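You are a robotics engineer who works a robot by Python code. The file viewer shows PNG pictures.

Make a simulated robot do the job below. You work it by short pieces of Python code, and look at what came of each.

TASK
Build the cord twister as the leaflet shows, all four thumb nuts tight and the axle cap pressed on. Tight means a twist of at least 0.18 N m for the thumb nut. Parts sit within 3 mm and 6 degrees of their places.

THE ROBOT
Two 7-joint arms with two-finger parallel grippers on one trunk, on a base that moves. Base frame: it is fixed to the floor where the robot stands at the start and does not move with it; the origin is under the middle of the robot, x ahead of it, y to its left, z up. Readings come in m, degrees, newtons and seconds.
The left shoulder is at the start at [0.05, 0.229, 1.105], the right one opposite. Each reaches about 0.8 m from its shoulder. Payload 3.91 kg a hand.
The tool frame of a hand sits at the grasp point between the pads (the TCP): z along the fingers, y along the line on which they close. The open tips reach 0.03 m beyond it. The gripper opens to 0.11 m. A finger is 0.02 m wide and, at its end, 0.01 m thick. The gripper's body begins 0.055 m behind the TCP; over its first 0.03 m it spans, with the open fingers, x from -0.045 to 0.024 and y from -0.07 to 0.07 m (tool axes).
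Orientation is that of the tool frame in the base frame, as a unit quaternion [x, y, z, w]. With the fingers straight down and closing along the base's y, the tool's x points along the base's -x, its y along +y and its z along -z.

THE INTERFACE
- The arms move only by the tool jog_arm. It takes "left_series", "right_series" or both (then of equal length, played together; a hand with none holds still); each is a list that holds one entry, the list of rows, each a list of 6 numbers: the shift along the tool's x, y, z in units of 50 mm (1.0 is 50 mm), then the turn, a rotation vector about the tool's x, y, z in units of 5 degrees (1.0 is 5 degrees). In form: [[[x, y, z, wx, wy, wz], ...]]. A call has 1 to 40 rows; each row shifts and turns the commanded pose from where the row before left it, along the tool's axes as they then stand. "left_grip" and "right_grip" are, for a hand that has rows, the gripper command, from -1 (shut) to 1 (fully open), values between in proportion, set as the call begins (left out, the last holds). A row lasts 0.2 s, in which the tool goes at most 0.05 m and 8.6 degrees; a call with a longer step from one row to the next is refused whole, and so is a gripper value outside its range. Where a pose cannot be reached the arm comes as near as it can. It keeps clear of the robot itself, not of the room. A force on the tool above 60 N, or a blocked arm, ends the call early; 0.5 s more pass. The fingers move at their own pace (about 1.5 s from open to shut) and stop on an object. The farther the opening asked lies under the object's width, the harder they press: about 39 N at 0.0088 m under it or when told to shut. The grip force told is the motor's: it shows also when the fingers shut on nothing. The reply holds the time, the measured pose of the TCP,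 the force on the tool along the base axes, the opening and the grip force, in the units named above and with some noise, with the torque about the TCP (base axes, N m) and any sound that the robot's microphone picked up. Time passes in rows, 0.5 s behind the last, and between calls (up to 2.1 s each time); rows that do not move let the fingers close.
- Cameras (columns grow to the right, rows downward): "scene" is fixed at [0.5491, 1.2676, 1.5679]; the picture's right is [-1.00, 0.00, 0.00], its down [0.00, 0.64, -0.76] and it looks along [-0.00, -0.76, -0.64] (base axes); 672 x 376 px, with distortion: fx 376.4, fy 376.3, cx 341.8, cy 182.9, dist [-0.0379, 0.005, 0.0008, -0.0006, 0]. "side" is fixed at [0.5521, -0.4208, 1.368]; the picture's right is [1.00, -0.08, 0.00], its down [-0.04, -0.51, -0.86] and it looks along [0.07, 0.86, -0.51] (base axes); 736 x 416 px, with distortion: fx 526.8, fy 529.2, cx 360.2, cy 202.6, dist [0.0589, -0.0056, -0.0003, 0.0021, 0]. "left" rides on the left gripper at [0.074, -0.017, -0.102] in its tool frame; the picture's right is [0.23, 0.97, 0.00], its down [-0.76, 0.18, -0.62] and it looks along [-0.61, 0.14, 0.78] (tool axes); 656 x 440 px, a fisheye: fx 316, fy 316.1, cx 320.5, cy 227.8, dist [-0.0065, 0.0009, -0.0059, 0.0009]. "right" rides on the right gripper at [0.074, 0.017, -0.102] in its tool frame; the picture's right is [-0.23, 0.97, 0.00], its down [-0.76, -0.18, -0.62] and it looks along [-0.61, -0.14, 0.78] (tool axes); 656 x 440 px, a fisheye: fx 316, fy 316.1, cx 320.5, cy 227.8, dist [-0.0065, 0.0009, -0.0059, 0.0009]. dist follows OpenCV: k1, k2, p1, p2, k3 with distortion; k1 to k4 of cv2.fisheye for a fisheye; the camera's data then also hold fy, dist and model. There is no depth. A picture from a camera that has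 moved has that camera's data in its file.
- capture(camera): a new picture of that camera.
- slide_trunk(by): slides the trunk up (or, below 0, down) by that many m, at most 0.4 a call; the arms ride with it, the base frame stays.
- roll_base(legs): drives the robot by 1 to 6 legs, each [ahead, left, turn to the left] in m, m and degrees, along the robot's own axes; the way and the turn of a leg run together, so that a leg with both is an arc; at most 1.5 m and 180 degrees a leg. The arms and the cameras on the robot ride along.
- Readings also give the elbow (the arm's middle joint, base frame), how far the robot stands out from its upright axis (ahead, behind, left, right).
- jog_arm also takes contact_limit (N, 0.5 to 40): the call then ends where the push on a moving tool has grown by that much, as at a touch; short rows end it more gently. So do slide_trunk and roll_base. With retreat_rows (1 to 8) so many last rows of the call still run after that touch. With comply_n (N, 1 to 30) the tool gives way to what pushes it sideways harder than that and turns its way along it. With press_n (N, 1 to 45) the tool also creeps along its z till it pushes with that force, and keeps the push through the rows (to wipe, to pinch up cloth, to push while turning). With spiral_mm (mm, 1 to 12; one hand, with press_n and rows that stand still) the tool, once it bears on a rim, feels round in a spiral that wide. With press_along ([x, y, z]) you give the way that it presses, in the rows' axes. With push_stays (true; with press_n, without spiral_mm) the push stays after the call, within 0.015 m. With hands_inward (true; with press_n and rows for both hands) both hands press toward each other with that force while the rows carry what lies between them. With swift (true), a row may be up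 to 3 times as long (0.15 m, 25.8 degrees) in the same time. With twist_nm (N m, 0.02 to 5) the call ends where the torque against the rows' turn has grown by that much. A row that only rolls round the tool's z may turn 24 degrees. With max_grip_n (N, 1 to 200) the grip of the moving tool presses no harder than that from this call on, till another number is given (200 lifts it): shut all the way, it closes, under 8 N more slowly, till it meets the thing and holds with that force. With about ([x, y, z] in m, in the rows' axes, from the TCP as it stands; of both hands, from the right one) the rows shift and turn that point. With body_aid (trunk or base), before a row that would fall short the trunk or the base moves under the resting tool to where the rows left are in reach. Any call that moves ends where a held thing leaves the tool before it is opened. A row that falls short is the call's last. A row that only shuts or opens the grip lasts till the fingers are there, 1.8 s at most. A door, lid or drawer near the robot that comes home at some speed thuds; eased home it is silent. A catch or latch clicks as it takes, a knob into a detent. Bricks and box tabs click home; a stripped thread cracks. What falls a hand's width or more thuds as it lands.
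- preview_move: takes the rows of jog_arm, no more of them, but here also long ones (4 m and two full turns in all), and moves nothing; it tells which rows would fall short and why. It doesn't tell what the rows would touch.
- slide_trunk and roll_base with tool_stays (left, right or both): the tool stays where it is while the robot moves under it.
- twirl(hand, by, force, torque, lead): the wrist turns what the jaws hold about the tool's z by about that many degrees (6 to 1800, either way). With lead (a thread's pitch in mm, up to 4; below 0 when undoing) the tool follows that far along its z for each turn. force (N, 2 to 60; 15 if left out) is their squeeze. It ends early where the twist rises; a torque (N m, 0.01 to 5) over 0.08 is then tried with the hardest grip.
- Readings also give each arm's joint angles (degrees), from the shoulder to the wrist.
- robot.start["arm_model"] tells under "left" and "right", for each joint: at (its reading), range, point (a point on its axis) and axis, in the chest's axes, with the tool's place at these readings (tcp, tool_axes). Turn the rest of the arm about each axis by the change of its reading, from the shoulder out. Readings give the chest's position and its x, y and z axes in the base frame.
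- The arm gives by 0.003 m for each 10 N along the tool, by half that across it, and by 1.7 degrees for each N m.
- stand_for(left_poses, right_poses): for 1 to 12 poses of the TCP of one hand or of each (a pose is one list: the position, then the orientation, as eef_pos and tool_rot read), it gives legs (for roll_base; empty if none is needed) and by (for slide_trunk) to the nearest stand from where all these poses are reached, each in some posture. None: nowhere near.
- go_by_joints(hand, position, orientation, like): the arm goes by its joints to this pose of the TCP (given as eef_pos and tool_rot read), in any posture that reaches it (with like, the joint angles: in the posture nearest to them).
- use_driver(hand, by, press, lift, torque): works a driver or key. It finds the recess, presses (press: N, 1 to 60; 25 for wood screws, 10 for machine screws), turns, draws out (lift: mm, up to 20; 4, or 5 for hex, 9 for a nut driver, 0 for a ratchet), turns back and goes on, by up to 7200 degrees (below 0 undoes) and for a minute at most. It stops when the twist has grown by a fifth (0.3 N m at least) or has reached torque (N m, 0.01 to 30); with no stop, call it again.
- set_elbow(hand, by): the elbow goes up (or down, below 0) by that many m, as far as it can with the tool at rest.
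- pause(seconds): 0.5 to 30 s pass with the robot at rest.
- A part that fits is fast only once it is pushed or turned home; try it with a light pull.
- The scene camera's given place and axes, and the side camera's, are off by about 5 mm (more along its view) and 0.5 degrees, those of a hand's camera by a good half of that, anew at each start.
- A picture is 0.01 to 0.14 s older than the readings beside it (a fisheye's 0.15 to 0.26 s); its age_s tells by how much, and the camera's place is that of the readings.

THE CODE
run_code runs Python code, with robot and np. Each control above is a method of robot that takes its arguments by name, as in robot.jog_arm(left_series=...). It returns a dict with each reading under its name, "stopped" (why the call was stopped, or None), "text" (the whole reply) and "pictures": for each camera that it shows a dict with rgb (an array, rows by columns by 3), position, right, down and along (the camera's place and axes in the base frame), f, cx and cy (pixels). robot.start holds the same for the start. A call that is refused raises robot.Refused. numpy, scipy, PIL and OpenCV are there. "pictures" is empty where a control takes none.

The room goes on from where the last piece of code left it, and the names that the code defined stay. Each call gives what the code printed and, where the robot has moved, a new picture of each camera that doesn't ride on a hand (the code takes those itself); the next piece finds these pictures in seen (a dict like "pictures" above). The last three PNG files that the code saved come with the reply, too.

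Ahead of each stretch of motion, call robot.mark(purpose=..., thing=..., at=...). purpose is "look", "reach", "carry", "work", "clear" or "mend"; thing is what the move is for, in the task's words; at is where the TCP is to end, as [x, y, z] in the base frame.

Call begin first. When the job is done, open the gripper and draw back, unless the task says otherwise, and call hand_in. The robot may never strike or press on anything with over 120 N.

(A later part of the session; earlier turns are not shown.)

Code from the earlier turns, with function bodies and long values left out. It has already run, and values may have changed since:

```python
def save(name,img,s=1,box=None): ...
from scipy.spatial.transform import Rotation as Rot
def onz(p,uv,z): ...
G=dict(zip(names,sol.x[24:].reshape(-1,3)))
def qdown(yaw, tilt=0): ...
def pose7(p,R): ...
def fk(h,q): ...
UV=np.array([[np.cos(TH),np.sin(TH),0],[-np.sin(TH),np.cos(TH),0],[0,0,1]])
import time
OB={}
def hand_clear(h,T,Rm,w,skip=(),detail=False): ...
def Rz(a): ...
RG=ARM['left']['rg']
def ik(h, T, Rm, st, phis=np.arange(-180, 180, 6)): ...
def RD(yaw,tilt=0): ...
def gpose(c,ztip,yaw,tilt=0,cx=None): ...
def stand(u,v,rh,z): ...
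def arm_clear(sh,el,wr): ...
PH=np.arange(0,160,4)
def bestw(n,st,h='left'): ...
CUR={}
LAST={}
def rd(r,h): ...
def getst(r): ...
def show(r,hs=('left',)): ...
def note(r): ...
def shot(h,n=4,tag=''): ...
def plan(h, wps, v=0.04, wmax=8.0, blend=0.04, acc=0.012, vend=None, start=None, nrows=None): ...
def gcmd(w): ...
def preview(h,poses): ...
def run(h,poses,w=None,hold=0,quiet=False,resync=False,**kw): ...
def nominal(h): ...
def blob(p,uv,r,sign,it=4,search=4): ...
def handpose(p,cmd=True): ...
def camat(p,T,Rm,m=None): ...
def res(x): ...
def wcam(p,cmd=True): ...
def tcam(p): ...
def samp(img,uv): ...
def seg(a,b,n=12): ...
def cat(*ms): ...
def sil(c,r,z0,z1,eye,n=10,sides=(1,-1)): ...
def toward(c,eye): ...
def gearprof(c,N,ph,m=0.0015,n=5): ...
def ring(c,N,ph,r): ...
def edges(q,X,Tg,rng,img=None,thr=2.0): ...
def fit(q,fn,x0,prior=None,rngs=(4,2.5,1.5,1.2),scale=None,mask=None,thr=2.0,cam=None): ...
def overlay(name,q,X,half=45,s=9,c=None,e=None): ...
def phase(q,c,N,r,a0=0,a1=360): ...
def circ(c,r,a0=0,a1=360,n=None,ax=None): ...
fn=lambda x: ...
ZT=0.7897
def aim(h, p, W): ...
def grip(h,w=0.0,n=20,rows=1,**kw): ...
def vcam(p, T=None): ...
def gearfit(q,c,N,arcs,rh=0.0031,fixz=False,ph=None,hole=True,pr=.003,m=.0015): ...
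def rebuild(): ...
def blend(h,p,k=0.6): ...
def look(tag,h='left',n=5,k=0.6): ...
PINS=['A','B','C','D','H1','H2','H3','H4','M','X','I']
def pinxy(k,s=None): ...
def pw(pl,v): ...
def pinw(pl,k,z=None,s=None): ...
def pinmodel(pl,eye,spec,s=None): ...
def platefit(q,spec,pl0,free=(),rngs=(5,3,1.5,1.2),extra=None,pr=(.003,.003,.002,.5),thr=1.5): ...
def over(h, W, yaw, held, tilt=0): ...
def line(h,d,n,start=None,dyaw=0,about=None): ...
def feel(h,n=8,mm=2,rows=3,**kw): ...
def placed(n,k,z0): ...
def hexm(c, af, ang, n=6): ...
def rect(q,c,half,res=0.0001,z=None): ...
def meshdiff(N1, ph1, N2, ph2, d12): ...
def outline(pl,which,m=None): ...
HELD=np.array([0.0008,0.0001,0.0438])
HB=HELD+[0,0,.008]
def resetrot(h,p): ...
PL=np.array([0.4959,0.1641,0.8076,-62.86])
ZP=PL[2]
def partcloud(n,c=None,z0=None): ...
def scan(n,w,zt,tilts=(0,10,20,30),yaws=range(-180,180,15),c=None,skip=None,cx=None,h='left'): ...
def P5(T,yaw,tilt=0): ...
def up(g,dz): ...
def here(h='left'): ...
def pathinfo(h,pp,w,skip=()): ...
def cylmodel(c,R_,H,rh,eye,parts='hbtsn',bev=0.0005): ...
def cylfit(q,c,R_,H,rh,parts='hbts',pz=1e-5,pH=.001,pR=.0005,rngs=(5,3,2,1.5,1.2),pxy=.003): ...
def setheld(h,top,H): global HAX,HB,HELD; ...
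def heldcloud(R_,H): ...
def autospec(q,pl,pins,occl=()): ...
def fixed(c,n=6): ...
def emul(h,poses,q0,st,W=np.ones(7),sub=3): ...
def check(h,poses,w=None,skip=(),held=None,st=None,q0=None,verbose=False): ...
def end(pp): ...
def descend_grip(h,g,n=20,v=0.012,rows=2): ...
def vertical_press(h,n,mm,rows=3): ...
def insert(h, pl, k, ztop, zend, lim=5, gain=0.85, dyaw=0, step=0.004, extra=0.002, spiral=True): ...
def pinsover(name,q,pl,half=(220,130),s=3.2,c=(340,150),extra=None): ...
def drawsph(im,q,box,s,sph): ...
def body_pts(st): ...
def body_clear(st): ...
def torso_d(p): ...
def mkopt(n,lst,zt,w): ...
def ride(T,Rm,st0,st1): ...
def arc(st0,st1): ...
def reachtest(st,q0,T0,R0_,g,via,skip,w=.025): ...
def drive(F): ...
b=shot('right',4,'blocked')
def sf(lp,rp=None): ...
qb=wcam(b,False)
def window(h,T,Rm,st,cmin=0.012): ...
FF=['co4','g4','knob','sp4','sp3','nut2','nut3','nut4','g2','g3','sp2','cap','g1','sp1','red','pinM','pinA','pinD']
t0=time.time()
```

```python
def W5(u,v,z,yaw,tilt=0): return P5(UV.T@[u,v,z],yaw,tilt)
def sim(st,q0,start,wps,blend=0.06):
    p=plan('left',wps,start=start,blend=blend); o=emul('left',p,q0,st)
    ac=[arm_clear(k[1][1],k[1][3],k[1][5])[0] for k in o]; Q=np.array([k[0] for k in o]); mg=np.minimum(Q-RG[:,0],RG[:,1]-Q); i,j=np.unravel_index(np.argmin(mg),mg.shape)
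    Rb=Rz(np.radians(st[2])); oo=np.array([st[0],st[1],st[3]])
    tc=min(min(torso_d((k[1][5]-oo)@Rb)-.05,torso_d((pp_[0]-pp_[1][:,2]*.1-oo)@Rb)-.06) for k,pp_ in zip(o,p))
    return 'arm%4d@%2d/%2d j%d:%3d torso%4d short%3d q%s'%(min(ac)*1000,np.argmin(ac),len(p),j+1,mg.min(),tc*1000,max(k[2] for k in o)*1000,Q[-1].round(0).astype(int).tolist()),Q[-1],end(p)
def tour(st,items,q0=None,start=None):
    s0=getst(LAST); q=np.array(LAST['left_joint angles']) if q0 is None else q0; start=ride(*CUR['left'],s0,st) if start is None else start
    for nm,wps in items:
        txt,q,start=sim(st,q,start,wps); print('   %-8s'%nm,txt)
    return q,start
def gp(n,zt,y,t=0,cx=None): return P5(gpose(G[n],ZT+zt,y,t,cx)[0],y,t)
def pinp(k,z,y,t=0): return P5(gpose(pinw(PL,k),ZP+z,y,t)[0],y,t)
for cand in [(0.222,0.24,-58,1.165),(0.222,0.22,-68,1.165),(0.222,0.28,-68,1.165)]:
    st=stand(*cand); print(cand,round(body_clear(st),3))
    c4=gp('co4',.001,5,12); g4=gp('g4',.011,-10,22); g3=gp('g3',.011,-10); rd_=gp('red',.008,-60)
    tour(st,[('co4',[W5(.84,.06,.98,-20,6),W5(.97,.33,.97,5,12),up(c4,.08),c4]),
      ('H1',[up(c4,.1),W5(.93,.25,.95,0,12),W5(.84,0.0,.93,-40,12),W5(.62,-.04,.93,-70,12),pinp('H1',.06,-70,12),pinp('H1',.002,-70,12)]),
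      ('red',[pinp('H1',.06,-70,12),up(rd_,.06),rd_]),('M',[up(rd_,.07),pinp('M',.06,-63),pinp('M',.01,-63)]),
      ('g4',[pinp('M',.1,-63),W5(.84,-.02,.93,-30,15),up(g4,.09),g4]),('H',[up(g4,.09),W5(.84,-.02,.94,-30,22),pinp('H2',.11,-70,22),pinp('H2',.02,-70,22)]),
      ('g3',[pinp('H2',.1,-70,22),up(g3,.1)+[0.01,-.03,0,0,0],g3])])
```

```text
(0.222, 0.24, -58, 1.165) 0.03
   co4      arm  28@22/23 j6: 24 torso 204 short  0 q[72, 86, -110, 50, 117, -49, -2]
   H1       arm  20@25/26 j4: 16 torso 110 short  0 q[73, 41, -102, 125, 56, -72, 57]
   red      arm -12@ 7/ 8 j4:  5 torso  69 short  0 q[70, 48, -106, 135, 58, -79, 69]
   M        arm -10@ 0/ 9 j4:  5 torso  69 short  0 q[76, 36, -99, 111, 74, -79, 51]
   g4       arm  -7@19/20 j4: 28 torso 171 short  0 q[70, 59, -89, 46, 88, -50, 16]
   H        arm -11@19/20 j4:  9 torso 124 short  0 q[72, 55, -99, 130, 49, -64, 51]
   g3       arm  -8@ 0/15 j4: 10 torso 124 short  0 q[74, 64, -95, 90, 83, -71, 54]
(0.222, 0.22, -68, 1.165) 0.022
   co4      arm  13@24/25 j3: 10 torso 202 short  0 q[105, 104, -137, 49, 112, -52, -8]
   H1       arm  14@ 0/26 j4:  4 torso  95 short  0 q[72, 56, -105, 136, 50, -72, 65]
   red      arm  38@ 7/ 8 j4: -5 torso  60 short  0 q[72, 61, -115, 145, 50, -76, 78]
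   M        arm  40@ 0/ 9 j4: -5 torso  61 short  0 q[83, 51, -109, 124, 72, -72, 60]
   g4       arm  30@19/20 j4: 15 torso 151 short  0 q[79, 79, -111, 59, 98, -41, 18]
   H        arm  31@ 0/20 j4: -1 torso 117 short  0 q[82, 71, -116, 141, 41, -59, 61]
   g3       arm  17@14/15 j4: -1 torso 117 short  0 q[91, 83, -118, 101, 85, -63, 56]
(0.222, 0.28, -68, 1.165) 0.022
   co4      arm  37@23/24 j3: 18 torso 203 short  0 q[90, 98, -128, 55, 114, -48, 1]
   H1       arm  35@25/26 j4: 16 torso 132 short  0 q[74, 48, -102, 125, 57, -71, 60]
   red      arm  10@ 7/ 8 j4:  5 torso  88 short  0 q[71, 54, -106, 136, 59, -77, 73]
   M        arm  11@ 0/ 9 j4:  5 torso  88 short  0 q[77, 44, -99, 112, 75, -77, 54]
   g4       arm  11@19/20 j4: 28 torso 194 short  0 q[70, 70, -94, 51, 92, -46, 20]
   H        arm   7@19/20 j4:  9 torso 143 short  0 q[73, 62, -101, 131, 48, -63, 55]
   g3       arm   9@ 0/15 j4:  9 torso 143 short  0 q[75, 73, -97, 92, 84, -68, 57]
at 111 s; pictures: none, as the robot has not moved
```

```python
for cand,t4,tg in [((0.222,0.26,-65,1.205),12,22),((0.175,0.30,-68,1.205),22,33),((0.175,0.24,-70,1.205),25,30),((0.175,0.30,-68,1.259),28,40)]:
    st=stand(*cand); print(cand,round(body_clear(st),3))
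    c4=gp('co4',.001,20,t4); g4=gp('g4',.011,0,tg); g3=gp('g3',.011,-10); rd_=gp('red',.008,-60)
    tour(st,[('co4',[W5(.84,.06,.98,-20,6),W5(.97,.33,.95,20,t4),up(c4,.08),c4]),
      ('H1',[up(c4,.1),W5(.93,.25,.95,0,t4),W5(.84,0.0,.93,-40,t4),W5(.62,-.04,.93,-40,t4),pinp('H1',.06,-40,t4),pinp('H1',.002,-40,t4)]),
      ('red',[pinp('H1',.06,-40,t4),up(rd_,.06),rd_]),('M',[up(rd_,.07),pinp('M',.06,-63),pinp('M',.01,-63)]),
      ('g4',[pinp('M',.1,-63),W5(.84,-.02,.93,-30,15),up(g4,.09),g4]),('H',[up(g4,.09),W5(.84,-.02,.94,-30,tg),pinp('H2',.11,-70,tg),pinp('H2',.02,-70,tg)]),
      ('g3',[pinp('H2',.1,-70,tg),up(g3,.1)+[0.01,-.03,0,0,0],g3])])
```

```text
(0.222, 0.26, -65, 1.205) 0.017
   co4      arm  50@22/24 j3: 20 torso 203 short  0 q[71, 87, -126, 48, 130, -40, 11]
   H1       arm  50@ 1/26 j4: 18 torso 116 short  0 q[69, 41, -105, 122, 48, -76, 93]
   red      arm  25@ 7/ 8 j4:  7 torso  85 short  0 q[68, 51, -112, 132, 52, -73, 73]
   M        arm  27@ 0/ 9 j4:  7 torso  87 short  0 q[75, 41, -104, 109, 71, -72, 54]
   g4       arm  26@19/20 j4: 28 torso 184 short  0 q[67, 63, -97, 45, 90, -43, 31]
   H        arm  28@19/20 j4: 10 torso 136 short  0 q[70, 59, -106, 128, 41, -58, 57]
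   g3       arm  19@14/15 j4: 11 torso 138 short  0 q[73, 69, -102, 89, 84, -62, 56]
(0.175, 0.3, -68, 1.205) 0.062
   co4      arm  48@24/25 j3: 23 torso 203 short  0 q[64, 84, -124, 43, 134, -30, 13]
   H1       arm  24@25/26 j4: 19 torso 144 short  0 q[68, 48, -104, 120, 38, -72, 93]
   red      arm  13@ 8/ 9 j4: 13 torso 136 short  0 q[70, 57, -109, 125, 59, -69, 63]
   M        arm  16@ 0/ 9 j4: 14 torso 147 short  0 q[76, 44, -103, 101, 75, -70, 44]
   g4       arm  -4@19/20 j4: 28 torso 243 short  0 q[63, 57, -94, 31, 90, -33, 28]
   H        arm   0@ 0/20 j4: 14 torso 183 short  0 q[67, 68, -105, 123, 31, -44, 58]
   g3       arm  15@14/15 j4: 15 torso 185 short  0 q[72, 65, -100, 74, 90, -63, 46]
(0.175, 0.24, -70, 1.205) 0.061
   co4      arm  46@25/26 j5:  3 torso 202 short  0 q[16, 89, -87, 42, 160, -24, -9]
   H1       arm  53@ 0/26 j2:-48 torso 103 short  0 q[-68, 195, -1, 133, 184, 45, 20]
   red      arm  72@ 8/ 9 j2:-48 torso  98 short  0 q[-69, 185, -7, 136, 161, 26, 8]
   M        arm  76@ 0/ 9 j2:-38 torso 120 short  0 q[-61, 177, 1, 115, 147, -4, 16]
   g4       arm  71@19/20 j2:-29 torso 203 short  5 q[-92, 121, 15, 42, 160, -19, 2]
   H        arm  50@19/20 j1:-23 torso 166 short  0 q[-63, 148, -2, 132, 161, 39, -37]
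   g3       arm  24@14/15 j2: -9 torso 168 short  0 q[-63, 131, -4, 85, 143, -28, 24]
(0.175, 0.3, -68, 1.259) 0.06
   co4      arm  54@24/25 j5: 18 torso 203 short  0 q[43, 77, -113, 38, 146, -17, 8]
   H1       arm  36@25/26 j5: 21 torso 152 short  0 q[59, 46, -106, 115, 21, -69, 98]
   red      arm  38@ 0/ 9 j4: 17 torso 141 short  0 q[64, 53, -111, 118, 53, -63, 63]
   M        arm  47@ 0/ 9 j4: 21 torso 163 short  0 q[71, 41, -105, 94, 72, -64, 43]
   g4       arm  17@19/20 j4: 18 torso 252 short  0 q[53, 50, -93, 21, 90, -20, 31]
   H        arm  20@ 0/20 j4: 18 torso 194 short  0 q[55, 65, -104, 116, 5, -36, 74]
   g3       arm  20@15/16 j4: 18 torso 196 short  0 q[66, 60, -101, 66, 92, -56, 43]
at 111 s; pictures: none, as the robot has not moved
```

```python
def trunk(by):
    r=note(robot.slide_trunk(by=by))
    for h in ('left','right'): CUR[h]=rd(r,h)
    show(r); print(getst(r)); return r
robot.mark(purpose='reach',thing='brass collar',at=gp('co4',.001,20,12)[:3].tolist())
r=trunk(-0.055)
for z in (1.2,1.3):
  for u in (0.9,0.95,1.0):
    for v in (0.1,0.3):
        T=UV.T@[u,v,z]; print(z,u,v,sf([pose7(T,qdown(21,0))]))
```

```text
t112.2 l [0.5616 0.1625 0.9953] ytr [-7.3 -0.2  0.2] err [0. 0. 0.] F [-0.4, 0.5, -0.3] M [0.02, 0.0, 0.01] w 0.0245 0.1 q [85.8, 37.9, -88.3, 108.4, 86.8, -90.5, 82.3] phi 92.0 stop: None
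   >> stops so far: 1
(np.float64(0.1177), np.float64(0.1813), np.float64(-19.226772144519582), np.float64(1.2035))
1.2 0.9 0.1 ([[0.825, -0.15, 0.0], [0.0, 0.0, 15.0]], 0.0, 'u 0.704 v -0.525 rh -26 z 1.204', 0.078)
1.2 0.9 0.3 ([[-0.075, 0.075, 0.0], [0.0, 0.0, -30.0]], 0.0, 'u 0.168 v 0.232 rh -71 z 1.204', 0.068)
1.2 0.95 0.1 ([[0.825, -0.15, 0.0], [0.0, 0.0, 15.0]], 0.0, 'u 0.704 v -0.525 rh -26 z 1.204', 0.078)
1.2 0.95 0.3 ([[-0.075, 0.15, 0.0], [0.0, 0.0, -30.0]], -0.1, 'u 0.216 v 0.289 rh -71 z 1.103', 0.036)
1.2 1.0 0.1 ([[0.825, -0.15, 0.0], [0.0, 0.0, 15.0]], 0.0, 'u 0.704 v -0.525 rh -26 z 1.204', 0.078)
1.2 1.0 0.3 {'stopped': None, 'text': 'legs: None\nby: None', 'legs': None, 'by': None, 'pictures': {}}
1.3 0.9 0.1 ([[0.825, -0.15, 0.0], [0.0, 0.0, 30.0]], 0.0, 'u 0.704 v -0.525 rh -11 z 1.204', 0.077)
1.3 0.9 0.3 ([[-0.075, 0.075, 0.0], [0.0, 0.0, -30.0]], 0.0, 'u 0.168 v 0.232 rh -71 z 1.204', 0.068)
1.3 0.95 0.1 ([[0.825, -0.15, 0.0], [0.0, 0.0, 30.0]], 0.0, 'u 0.704 v -0.525 rh -11 z 1.204', 0.077)
1.3 0.95 0.3 {'stopped': None, 'text': 'legs: None\nby: None', 'legs': None, 'by': None, 'pictures': {}}
1.3 1.0 0.1 ([[0.825, -0.15, 0.0], [0.0, 0.0, 15.0]], 0.0, 'u 0.704 v -0.525 rh -26 z 1.204', 0.078)
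1.3 1.0 0.3 {'stopped': None, 'text': 'legs: None\nby: None', 'legs': None, 'by': None, 'pictures': {}}
at 112 s; pictures: scene, side
```

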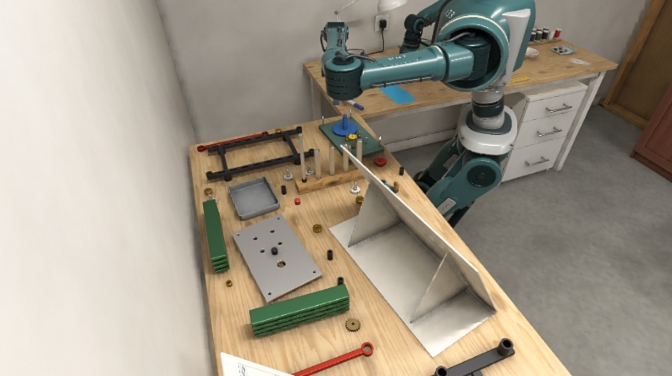

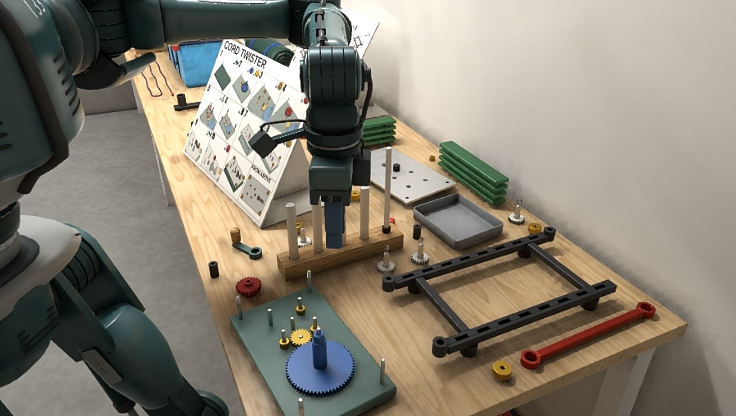

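```python
print(' '*24,' '.join('%4s'%n for n in FF))
mkopt('co4',[(y,t) for t in (22,) for y in (15,30)],.001,.025)
mkopt('g4',[(y,t) for t in (28,) for y in (-15,15)],.012,.022)
for u,z in ((0.172,1.204),):
  for rh in (-41,-55,-66,-78):
    for v in (0.08,0.14,0.2,0.26,0.32):
        st=stand(u,v,rh,z); print('%.3f %.2f %3d %.2f     '%(u,v,rh,z),' '.join('%4d'%bestw(n,st)[0] for n in FF))
```

```text
co4   g4 knob  sp4  sp3 nut2 nut3 nut4   g2   g3  sp2  cap   g1  sp1  red pinM pinA pinD
co4 [(15, 22), (30, 22)]
g4 [(-15, 28), (15, 28)]
0.172 0.08 -41 1.20         0    0   24    0    0    0    0    0   40   36   28    4    4    0   48   68   56   96
0.172 0.14 -41 1.20         0    0   28    0    0    0    0    0   36   36   28    4   32    0   36   80   56  124
0.172 0.20 -41 1.20         0    0   36    4    8    8    0    0   36   36   28    8   28   28   52  104   68  120
0.172 0.26 -41 1.20         0    0   36   12   12   16    0    0   44   36   28    8   28   36   52  120  108    0
0.172 0.32 -41 1.20         0    0   36   20   24   24    0    0  116    0    0    0   32   48   68  124  116    0
0.172 0.08 -55 1.20         0   76    4   20   24    4   52  104   20   24   16    4   44    0    0   44    0   84
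0.172 0.14 -55 1.20         0   92    4   32   24    8    0    0   24   28   20    0   16    0   16   48   44   92
0.172 0.20 -55 1.20         0    0   20   32   24    0    0    0   28   36   24    4    8    0   24   56   48  120
0.172 0.26 -55 1.20        24    0   28   32   20   12    0    0   32   36   24    8   16   20   28   72   56  120
0.172 0.32 -55 1.20        20    0   32   24   12   24    0    0   36   40   24   12   16   28   36  116   72    0
0.172 0.08 -66 1.20         0   40   24    4   32   24   68   84   28   16   36   36   60    0    0    0    0   76
0.172 0.14 -66 1.20         0   48   52   40   44   28   56   96    0    8   12   20   68    0    0   40    0   84
0.172 0.20 -66 1.20        20   44   44   48   44   32   52    0   20   28   16    8   28    0   16   52   44   92
0.172 0.26 -66 1.20        32    0   24   48   44   28    0    0   28   32   20    4    0    0   24   52   52  120
0.172 0.32 -66 1.20        36    0    4   52   40    8    0    0   28   32   28    8    8   24   28   64   52  120
0.172 0.08 -78 1.20         0   28    0    0    0   36   20   52   80   56   68   64   40    0    0    0    0   68
0.172 0.14 -78 1.20         0    8   32    0   32   36   52   68   84   44   52   48   60    0    0   12    0   72
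0.172 0.20 -78 1.20         0   28   56   28   48   44   56   88   28   20   36   36   64    0    0   36    0   80
0.172 0.26 -78 1.20         0   44   64   52   56   44   56    0    0    8   16   24   48    0   20   48   44   88
0.172 0.32 -78 1.20         4    0   64   60   56   44    0    0   24   28   16   12   16    0   24   48   48  108
at 112 s; pictures: none, as the robot has not moved
```

```python
def emul(h,poses,q0,st,W=np.ones(7),sub=3):
    q=np.array(q0,float); Rb=Rz(np.radians(st[2])); o=np.array([st[0],st[1],st[3]]); out=[]
    for p in poses:
        Tt=Rb.T@(p[0]-o); Rt=Rb.T@p[1]
        for it in range(10):
            T,Rm,pts,axs=fk(h,q); e=np.r_[Tt-T,Rot.from_matrix(Rt@Rm.T).as_rotvec()]
            if it>2 and np.linalg.norm(e)<1e-4: break
            J=np.vstack([np.cross(axs,T-pts).T,axs.T]); w=W.copy()
            for k in range(3):
                dq=np.degrees(w*(J.T@np.linalg.solve((J*w)@J.T+1e-5*np.eye(6),e*(0.4 if it<2 else 1))))
                lim=((q+dq<RG[:,0]+2)&(dq<0))|((q+dq>RG[:,1]-2)&(dq>0))
                if not lim.any(): break
                w[lim]=0
            q=np.clip(q+np.clip(dq,-15,15),RG[:,0],RG[:,1])
        T,Rm,pts,axs=fk(h,q); out.append((q.copy(),pts@Rb.T+o,np.linalg.norm(Tt-T)))
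    return out
s0=getst(LAST)
for cand in [(0.171,0.27,-62),(0.171,0.28,-66),(0.171,0.30,-64)]:
  st=stand(*cand,s0[3]); print(cand,[round(float((UV@[m[0],m[1],0])[0]),3) for m in arc(s0,st)[1]])
  for y4,t4 in ((25,22),):
    c4=gp('co4',.001,y4,t4,.006); rd_=gp('red',.008,-60)
    tour(st,[('co4',[W5(.82,.03,.99,-15,8),W5(.95,.30,.96,y4,t4),up(c4,.08),c4]),
      ('H1',[up(c4,.1),W5(.93,.25,.95,10,t4),W5(.84,0.0,.93,-30,t4),W5(.62,-.04,.93,-30,t4),pinp('H1',.06,-30,t4),pinp('H1',.002,-30,t4)]),
      ('red',[pinp('H1',.06,-30,t4),up(rd_,.06),rd_]),('M',[up(rd_,.07),pinp('M',.06,-63),pinp('M',.01,-63)])])
```

```text
(0.171, 0.27, -62) [0.176, 0.172, 0.17, 0.168, 0.167, 0.166, 0.167, 0.169, 0.171]
   co4      arm  24@23/24 j6: 24 torso 206 short  0 q[57, 77, -108, 36, 122, -36, 19]
   H1       arm  23@25/26 j4: 19 torso 127 short  0 q[68, 43, -104, 120, 38, -77, 100]
   red      arm   7@ 9/10 j4: 12 torso 120 short  0 q[71, 55, -110, 126, 58, -70, 60]
   M        arm  10@ 0/ 9 j4: 14 torso 135 short  0 q[76, 41, -103, 102, 75, -71, 42]
(0.171, 0.28, -66) [0.176, 0.171, 0.168, 0.166, 0.165, 0.165, 0.166, 0.168, 0.171]
   co4      arm  36@24/25 j6: 24 torso 206 short  0 q[60, 81, -119, 38, 132, -33, 17]
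   H1       arm  33@25/26 j4: 18 torso 131 short  0 q[68, 46, -105, 122, 37, -77, 103]
   red      arm  15@ 9/10 j4: 11 torso 125 short  0 q[71, 58, -111, 127, 58, -68, 62]
   M        arm  17@ 0/ 9 j4: 12 torso 139 short  0 q[77, 45, -104, 103, 75, -70, 44]
(0.171, 0.3, -64) [0.176, 0.171, 0.168, 0.166, 0.164, 0.164, 0.166, 0.168, 0.171]
   co4      arm  28@23/24 j6: 24 torso 207 short  0 q[58, 78, -108, 39, 118, -35, 24]
   H1       arm  23@25/26 j4: 24 torso 146 short  0 q[69, 41, -103, 116, 40, -76, 99]
   red      arm   7@ 9/10 j4: 16 torso 137 short  0 q[71, 53, -108, 122, 61, -69, 59]
   M        arm   9@ 0/ 9 j4: 18 torso 150 short  0 q[76, 39, -102, 97, 76, -71, 41]
at 112 s; pictures: none, as the robot has not moved
```

```python
F1=stand(0.170,0.275,-67,s0[3])
r=drive(F1)
if not r['stopped']:
    c4=gp('co4',.001,25,22,.006)
    pp=plan('left',[W5(.80,.03,.99,-20,8),W5(.95,.30,.96,25,22),up(c4,.075),up(c4,.035)],blend=[.12,.07,.03],vend=0.008)
    check('left',pp,skip=('co4',),verbose=True); preview('left',pp); print(hand_clear('left',c4[:3],RD(25,22),.025,('co4',),True))
```

```text
t113.8 l [0.448  0.1042 0.9958] ytr [-33.8  -0.3   0.2] err [0. 0. 0.] F [-0.3, -0.1, 0.0] M [0.01, 0.01, -0.03] w 0.0245 0.0 q [85.7, 37.8, -88.3, 108.2, 86.7, -90.5, 82.3] phi 92.0 stop: None
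t113.8 r [ 0.0116 -0.1072  0.9029] ytr [-45.8   0.3  -0. ] err [0. 0. 0.] F [0.2, 0.1, 1.6] M [-0.02, -0.02, -0.01] w 0.1102 0.0 q [70.6, 88.1, -97.3, 135.2, -110.2, 71.8, -129.5] phi 79.0 stop: None
   >> stops so far: 1
stand [  0.0587   0.3212 -45.6847   1.2038] wanted [  0.0579   0.3181 -45.6      1.2035] [0.172 0.278 0.   ] clear 0.066
rows 25 hand [('slats1', (10, 24)), ('rod5', (53, 10)), ('wall', (79, 19)), ('rod4', (101, 7))] arm 60 mm @24 joint 6 margin 25 @0 short 0.1 maxstep 10 end q [  72.   89. -121.   46.  118.  -36.   23.]
[[  86.   39.  -88.  108.   87.  -90.   81.  128.]
 [  86.   42.  -88.  109.   86.  -90.   80.  116.]
 [  86.   46.  -88.  110.   86.  -90.   77.  100.]
 [  86.   52.  -88.  110.   85.  -89.   73.   84.]
 [  86.   57.  -88.  109.   84.  -88.   69.   73.]
 [  85.   62.  -88.  107.   84.  -87.   64.   67.]
 [  85.   66.  -88.  105.   83.  -86.   59.   66.]
 [  85.   69.  -88.  102.   83.  -85.   54.   67.]
 [  85.   72.  -88.   98.   83.  -83.   50.   68.]
 [  84.   76.  -88.   96.   82.  -81.   47.   69.]
 [  84.   80.  -88.   94.   82.  -79.   46.   70.]
 [  83.   84.  -89.   93.   81.  -77.   46.   72.]
 [  83.   88.  -89.   93.   80.  -75.   47.   74.]
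 [  82.   92.  -90.   93.   79.  -72.   49.   76.]
 [  81.   96.  -91.   92.   78.  -70.   51.   79.]
 [  80.   99.  -92.   91.   77.  -67.   52.   81.]
 [  80.  102.  -93.   88.   76.  -65.   54.   84.]
 [  79.  103.  -95.   84.   77.  -62.   54.   85.]
 [  79.  103.  -97.   79.   79.  -58.   52.   85.]
 [  78.  102. -101.   71.   84.  -53.   46.   82.]
 [  78.   99. -106.   62.   92.  -48.   38.   78.]
 [  77.   95. -112.   54.  101.  -43.   31.   72.]
 [  75.   92. -117.   49.  110.  -39.   26.   66.]
 [  73.   90. -120.   47.  116.  -37.   24.   62.]
 [  72.   89. -121.   46.  118.  -36.   23.   61.]]
preview: every row is in reach
[(0.0093, 'slats1'), (0.0413, 'knob'), (0.042, 'wall')]
at 114 s; pictures: scene, side
```

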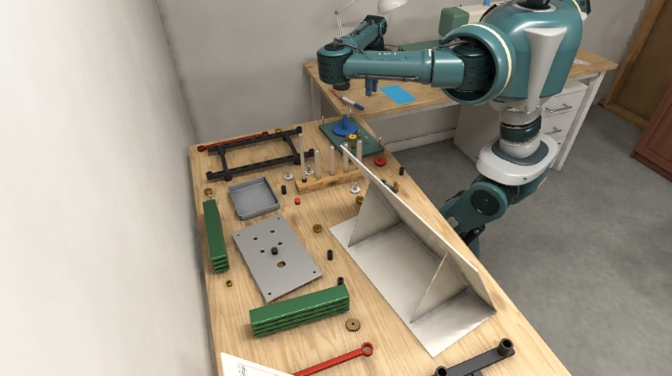

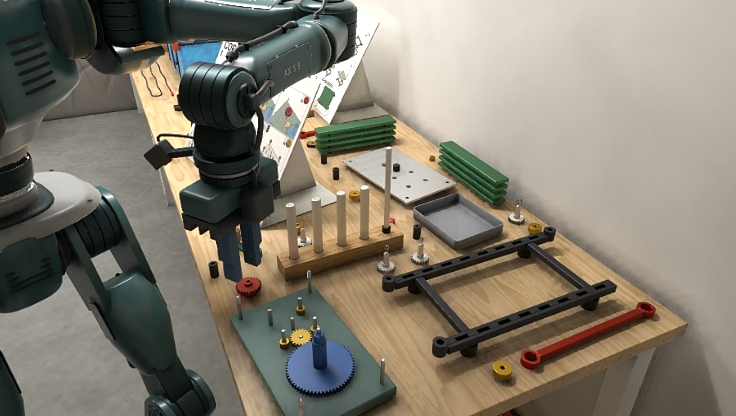

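```python
pp=plan('left',[W5(.80,.03,.99,-20,8),W5(.95,.30,.96,25,22),up(c4,.09),up(c4,.06)],blend=[.12,.07,.025],vend=0.008)
robot.mark(purpose='reach',thing='brass collar',at=c4[:3].tolist())
r=run('left',pp,hold=3)
a=look('pre co4'); q=a['q']
x=cylfit(q,np.r_[G['co4'][:2],ZT+.010],.007,.0105,.0031,rngs=(7,5,3,2,1.5,1.2)); overlay('a.png',q,cylfit.X,half=30,s=12)
overlay('b.png',q,np.vstack([seg([0.8542,0.7107,.853],[0.8237,0.6985,.853])[0],seg([0.8542,0.7107,ZT],[0.8237,0.6985,ZT])[0]]),half=(328,220),s=2,c=(328,220))
```

```text
t119.2 l [0.8078 0.735  0.8818] ytr [24.8 22.   0.1] err [-1.2  0.6 -0.5] F [0.6, -0.3, 0.6] M [-0.01, 0.02, 0.02] w 0.0245 0.0 q [71.4, 92.9, -111.9, 49.4, 108.8, -40.7, 26.0] phi 51.0 stop: None
   >> left joints allow a turn about the tool's z of: [190.0, -140.0]
   >> stops so far: 1
cyl [0.8169 0.738  0.7997] R,H,rh [ 6.93 10.67  3.12] rms 0.09 73
at 119 s; pictures: scene, side, a.png, b.png
```

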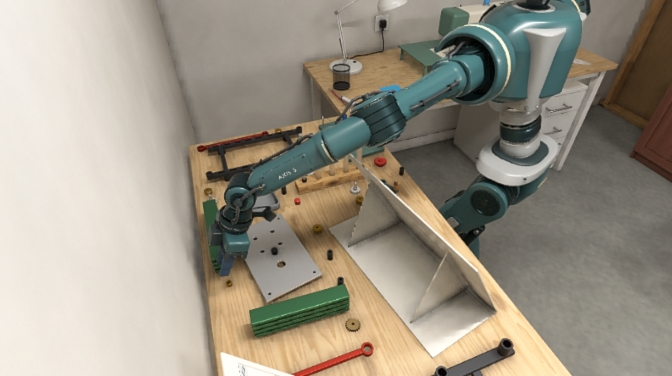

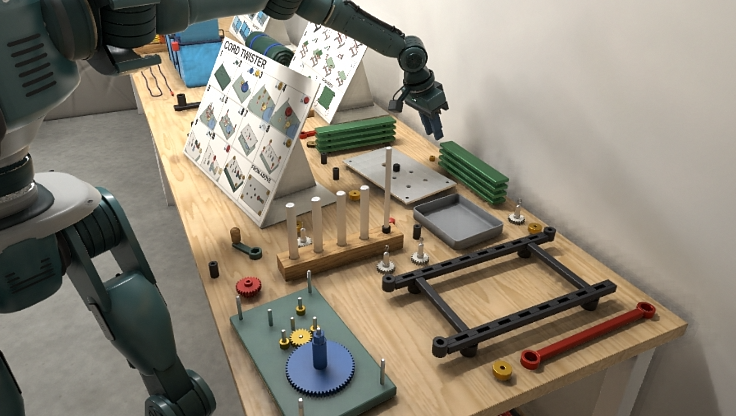

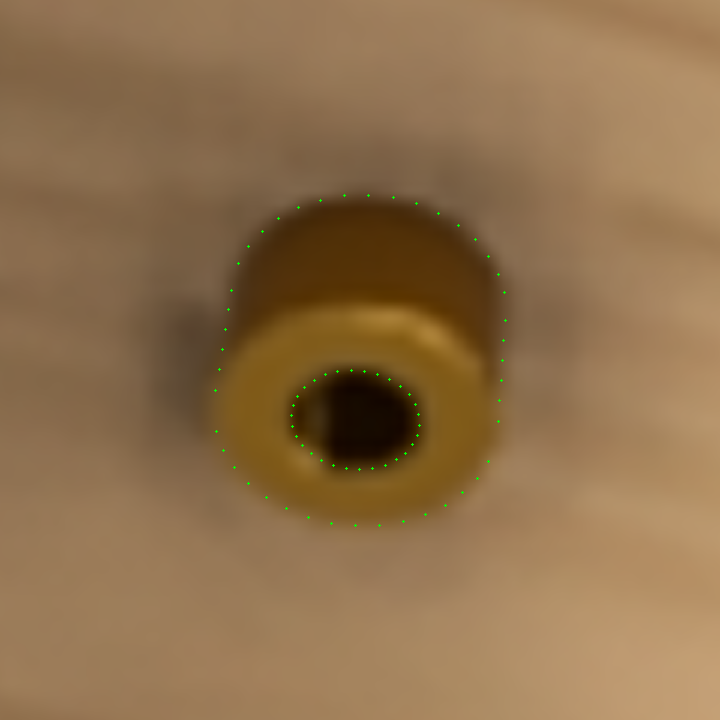

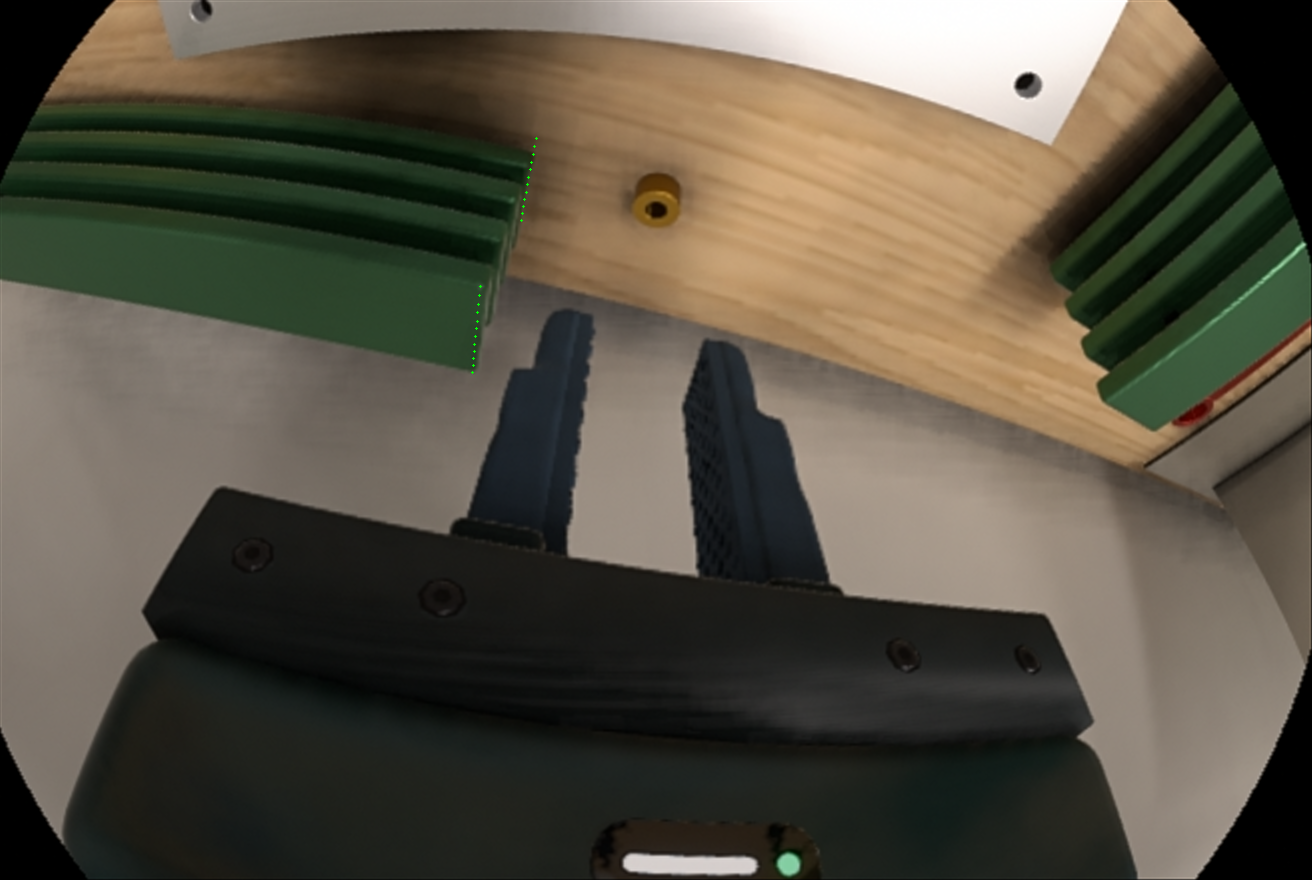

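```python
g=P5(gpose(x,ZT+.0008,25,22,.006)[0],25,22); print(g)
pp=plan('left',[g],v=.02,acc=.008); check('left',pp,skip=('co4',))
robot.mark(purpose='reach',thing='brass collar',at=[float(v) for v in g[:3]])
ok=descend_grip('left',g,n=8,v=0.02); print(ok)
b=look('grip co4')
overlay('a.png',b['q'],cylmodel(x[:3],x[3],x[4],x[5],b['q']['position'],'hbts')[0],half=60,s=7)
```

```text
[ 0.8118  0.7356  0.8221 25.     22.    ]
rows 6 hand [('slats1', (9, 5))] arm 34 mm @5 joint 5 margin 25 @5 short 0.0 maxstep 9 end q [  57.   81. -119.   36.  139.  -33.   12.]
t122.3 l [0.811  0.7362 0.8236] ytr [25.  22.   0.2] err [-0.8  0.6  1.5] F [-0.7, 0.8, 0.1] M [0.0, 0.0, 0.04] w 0.0245 0.0 q [56.2, 81.8, -117.2, 36.5, 137.1, -32.8, 12.8] phi 31.0 stop: None
   >> left joints allow a turn about the tool's z of: [190.0, -160.0]
   >> stops so far: 1
t123.9 l [0.8112 0.7359 0.8233] ytr [25.3 22.1  0.1] err [-0.6  0.3  1.2] F [0.6, -0.8, -0.3] M [-0.02, 0.01, 0.02] w 0.0117 10.6 q [56.4, 81.8, -117.2, 36.6, 136.5, -32.8, 13.7] phi 31.0 stop: None
   >> left joints allow a turn about the tool's z of: [190.0, -160.0]
   >> stops so far: 1
True
at 124 s; pictures: scene, side, a.png
```

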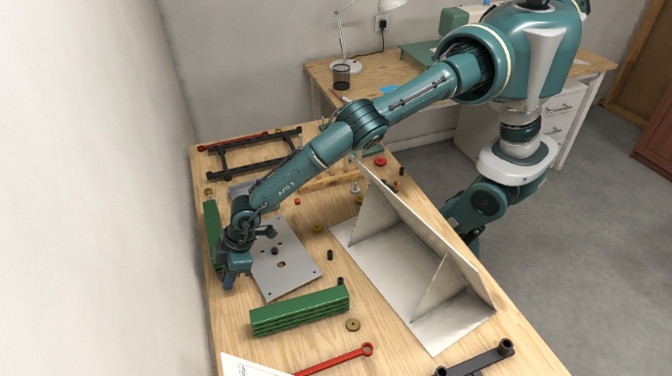

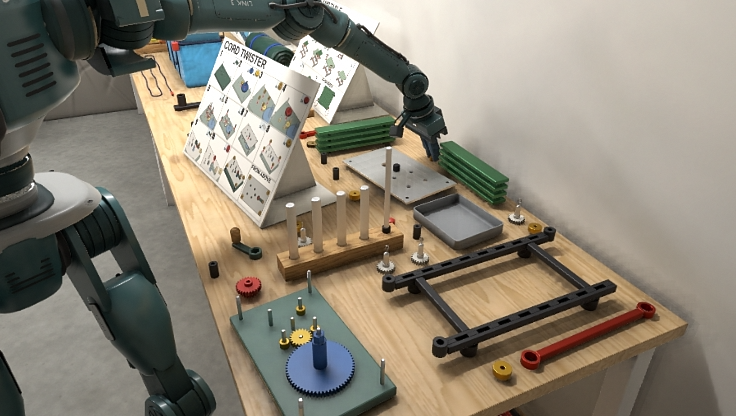

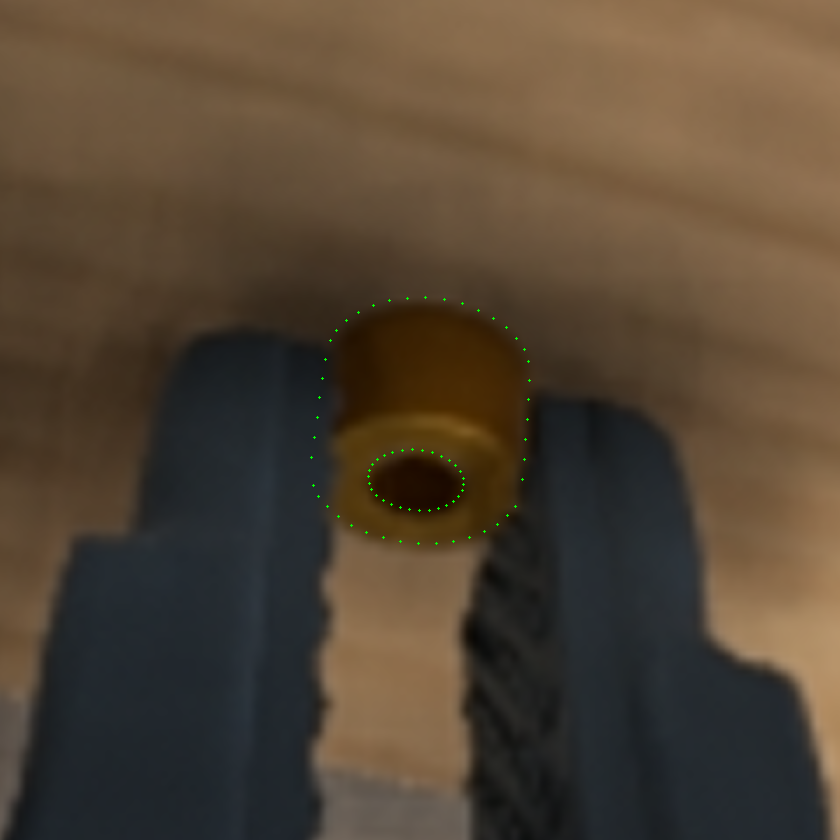

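```python
h='left'
x2=cylfit(b['q'],x[:3],.007,.0105,.0031,parts='hBT',pz=1e-5)
setheld(h,x2,.010); print(HELD*1000,HB*1000)
o=overlay('a.png',b['q'],cylfit.X,half=45,s=8)
del OB['co4']
for yw in (-30,-15,-45,-60,0):
    tgt=over(h,pinw(PL,'H1',.0303+.010),yw,HB,22)
    endp=over(h,pinw(PL,'H1',0),yw,HB,22)
    print(yw,hand_clear(h,endp[:3],RD(yw,22),.022,skip=('pinH1','base'),detail=True))
tgt=over(h,pinw(PL,'H1',.0303+.010),-30,HB,22)
pp=plan(h,[up(here(),.10),W5(.93,.25,.95,10,22),W5(.84,0,.93,-30,22),W5(.62,-.04,.93,-30,22),tgt],blend=.06,vend=.006)
check(h,pp,held=heldcloud(.007,.01)); preview(h,pp)
```

```text
cyl [0.8174 0.7384 0.7997] R,H,rh [ 7.   10.74  3.04] rms 0.12 54
[ 2.8981  0.0776 24.1239] [ 6.6588  0.0648 33.3898]
-30 [(0.0158, 'co2'), (0.017, 'pinM'), (0.0196, 'co1'), (0.0208, 'pinH2')]
-15 [(0.0163, 'co1'), (0.0173, 'co2'), (0.0195, 'pinM'), (0.0211, 'pinH4')]
-45 [(0.0137, 'pinM'), (0.0177, 'co2'), (0.0177, 'pinA'), (0.0188, 'pinH2')]
-60 [(0.0088, 'pinM'), (0.0117, 'pinA'), (0.0183, 'pinH2'), (0.0201, 'co2')]
0 [(0.0158, 'pinM'), (0.016, 'co1'), (0.0174, 'yel'), (0.0195, 'pinA')]
rows 27 hand [('rod5', (-6, 13)), ('pinH1', (13, 26)), ('slats1', (16, 0)), ('pinH2', (24, 23))] arm 29 mm @23 joint 4 margin 16 @26 short 0.0 maxstep 14 end q [ 68.  50. -98. 128.  41. -83. 100.]
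  held [33 33 31 32 46 62 80 96 98 95 97 90 86 71 66 66 66 66 66 76 61 41 29 25 15 11 11]
preview: every row is in reach
at 124 s; pictures: scene, side, a.png
```

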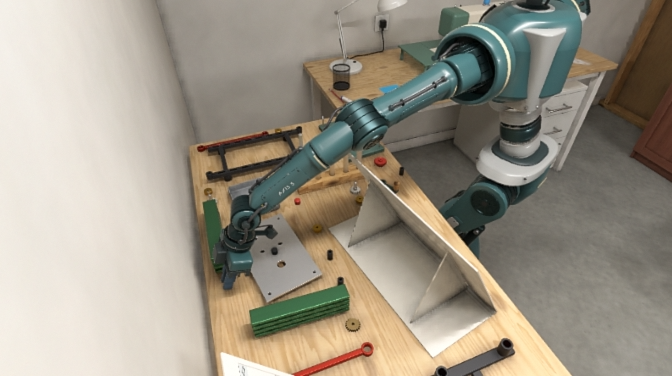

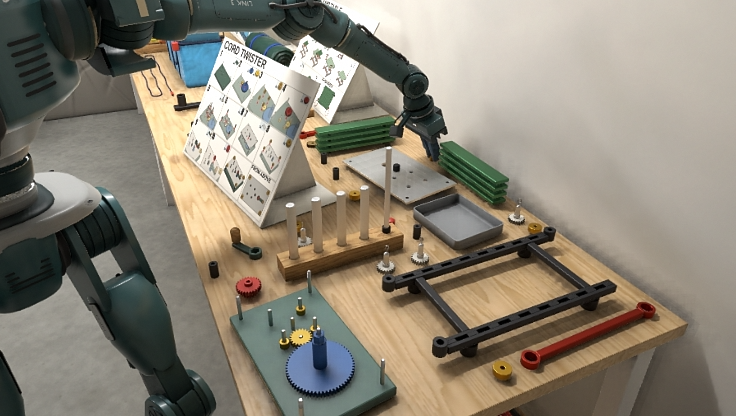

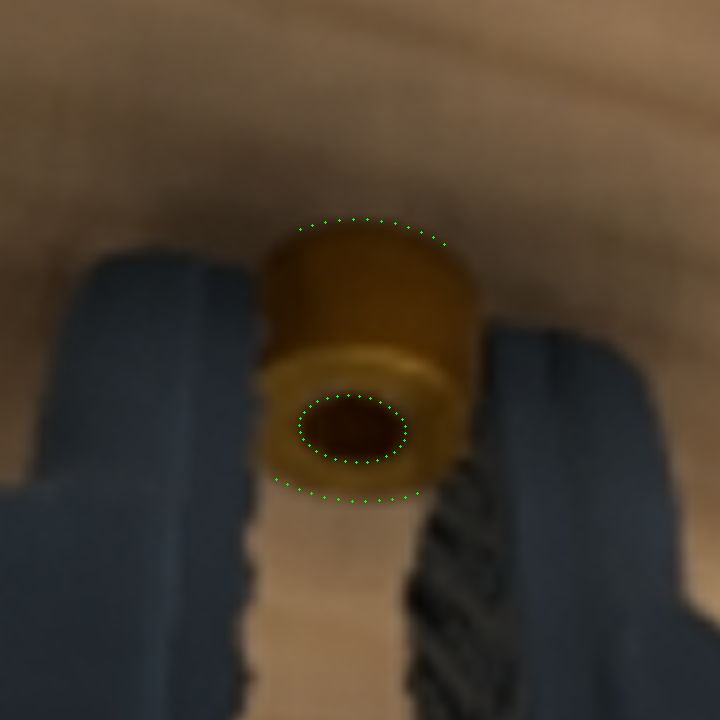

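```python
for via in ([W5(.94,.25,.97,10,22),W5(.90,0,.97,-30,22),W5(.62,-.05,.94,-30,22)],
            [W5(.95,.2,.95,5,22),W5(.90,-.03,.95,-30,22),W5(.62,-.05,.93,-30,22)],
            [W5(.90,.25,1.0,10,22),W5(.80,0.05,1.02,-20,22),W5(.60,0,.95,-30,22)]):
    pp=plan(h,[up(here(),.10)]+via+[up(tgt,.03),tgt],blend=.07,vend=.006)
    check(h,pp,held=heldcloud(.007,.01))
print(UV@tgt[:3])
```

```text
rows 28 hand [('pinH1', (13, 27)), ('slats1', (16, 0)), ('rod5', (33, 14)), ('pinB', (65, 22))] arm 32 mm @27 joint 4 margin 15 @25 short 0.0 maxstep 14 end q [ 68.  50. -98. 128.  41. -83. 100.]
  held [ 33  33  30  32  52  70  88 102 111 117 123 122 112 104 100  96  92  88  85  83  91  65  54  47  35  24  15  11]
rows 28 hand [('pinH1', (13, 27)), ('slats1', (16, 0)), ('rod5', (31, 11)), ('pinH2', (55, 22))] arm 39 mm @27 joint 4 margin 15 @25 short 0.0 maxstep 14 end q [  71.   50. -101.  128.   42.  -82.  101.]
  held [ 33  33  29  29  44  53  65  76  86  94 105 101  87  85  83  81  78  75  74  73  84  61  50  45  35  24  15  11]
rows 26 hand [('pinH1', (13, 25)), ('slats1', (16, 0)), ('rod5', (53, 14)), ('pinB', (58, 20))] arm 19 mm @25 joint 4 margin 14 @21 short 0.0 maxstep 14 end q [ 64.  50. -93. 128.  40. -85.  98.]
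  held [ 33  33  30  35  58  83 110 135 153 133 101  75  63  63  71  86  95 100  87  67  60  50  37  24  15  11]
[ 0.4909 -0.0014  0.8814]
at 124 s; pictures: none, as the robot has not moved
```

```python
via=[W5(.95,.2,.95,5,22),W5(.90,-.03,.95,-30,22),W5(.62,-.05,.93,-30,22)]
pp=plan(h,[up(here(),.10)]+via+[up(tgt,.03),tgt],blend=.07,vend=.006)
robot.mark(purpose='carry',thing='brass collar',at=[float(v) for v in tgt[:3]])
r=run(h,pp,hold=3)
c=look('hover H1')
T,Rm=CUR[h]; top=T+Rm@HELD
X=np.vstack([cylmodel(top,.007,.0107,.00305,c['q']['position'],'hBT')[0]]+[np.vstack([circ(pinw(PL,k),.0028,n=12)[0],circ(pinw(PL,k,0),.003,n=12)[0]]) for k in PINS])
overlay('a.png',c['q'],X,half=(200,150),s=3,c=(330,220))
```

```text
t130.2 l [0.457  0.1767 0.8796] ytr [-29.9  22.    0.1] err [-0.5 -1.1 -1.8] F [-0.5, 0.3, -0.7] M [0.01, -0.02, 0.03] w 0.0117 10.4 q [69.5, 50.0, -99.6, 127.8, 41.6, -82.3, 100.9] phi 90.0 stop: None
   >> left joints allow a turn about the tool's z of: [300.0, -150.0]
   >> stops so far: 1
at 130 s; pictures: scene, side, a.png
```

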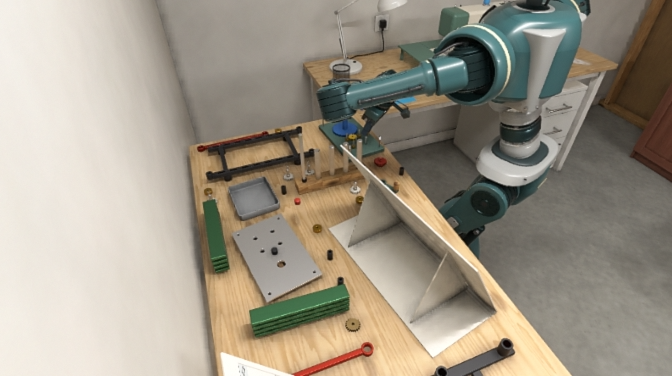

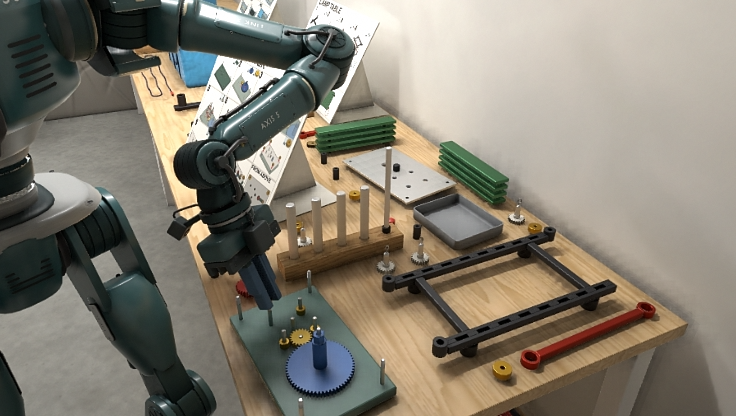

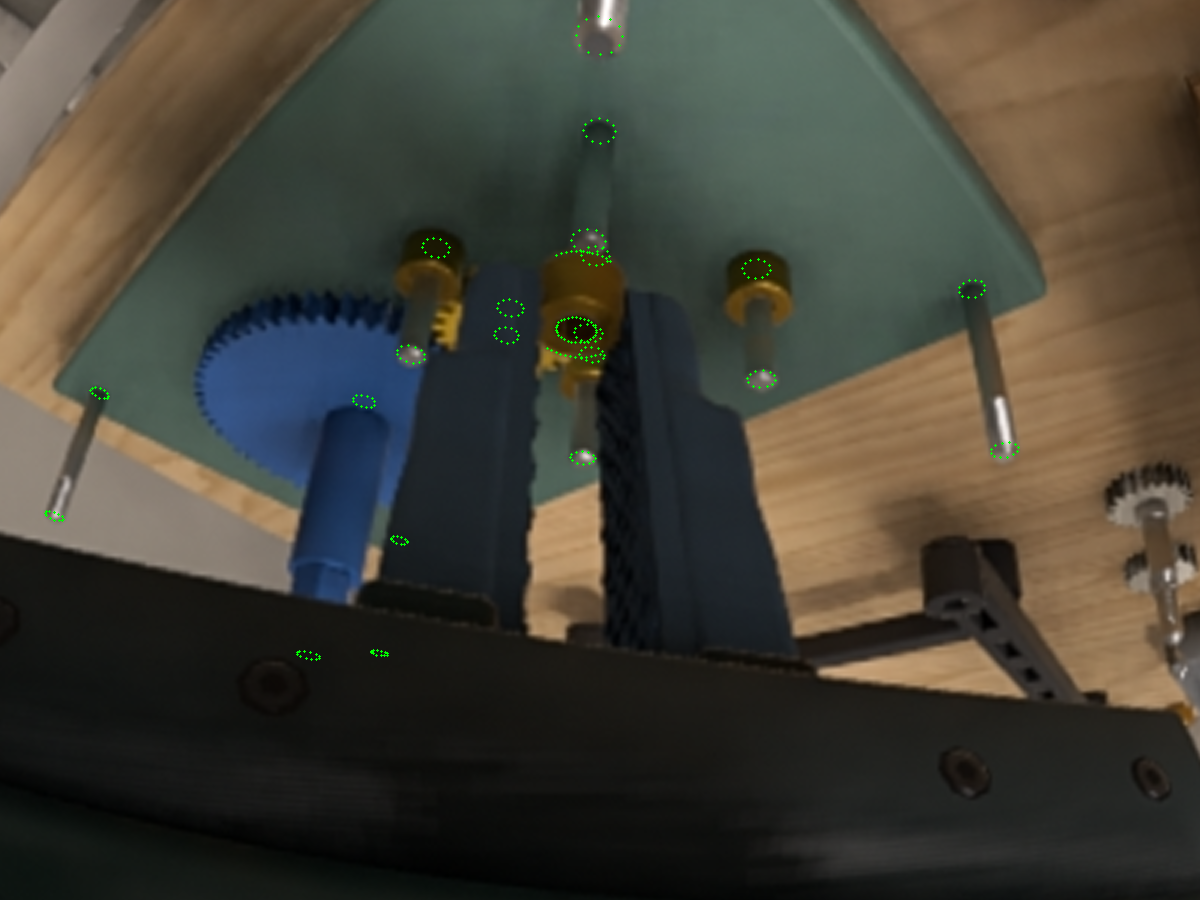

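```python
pl=platefit(c['q'],{'H1':'bs','A':'b','B':'ts','H2':'u','H4':'u','H3':'u','D':'s'},PL,rngs=(3,2,1.5,1.2))
x3=cylfit(c['q'],top,.007,.0107,.00305,parts='hB',pz=1e-5,pxy=.001,rngs=(2,1.5,1.2))
print((x3[:3]-top)*1000, (pinw(pl,'H1',0)-x3[:3])*1000)
overlay('a.png',c['q'],np.vstack([platefit.X,cylfit.X]),half=(90,75),s=6,c=(330,130))
```

```text
plate [0.4961 0.164  0.8082] -62.9 {} sd [0.07 0.04 0.12] 0.03 rms 0.24 103
cyl [0.4623 0.1744 0.8568] R,H,rh [ 7.08 10.47  3.05] rms 0.15 41
[-0.2641  0.0587 -0.    ] [  1.0311   0.1256 -48.5291]
at 130 s; pictures: a.png
```

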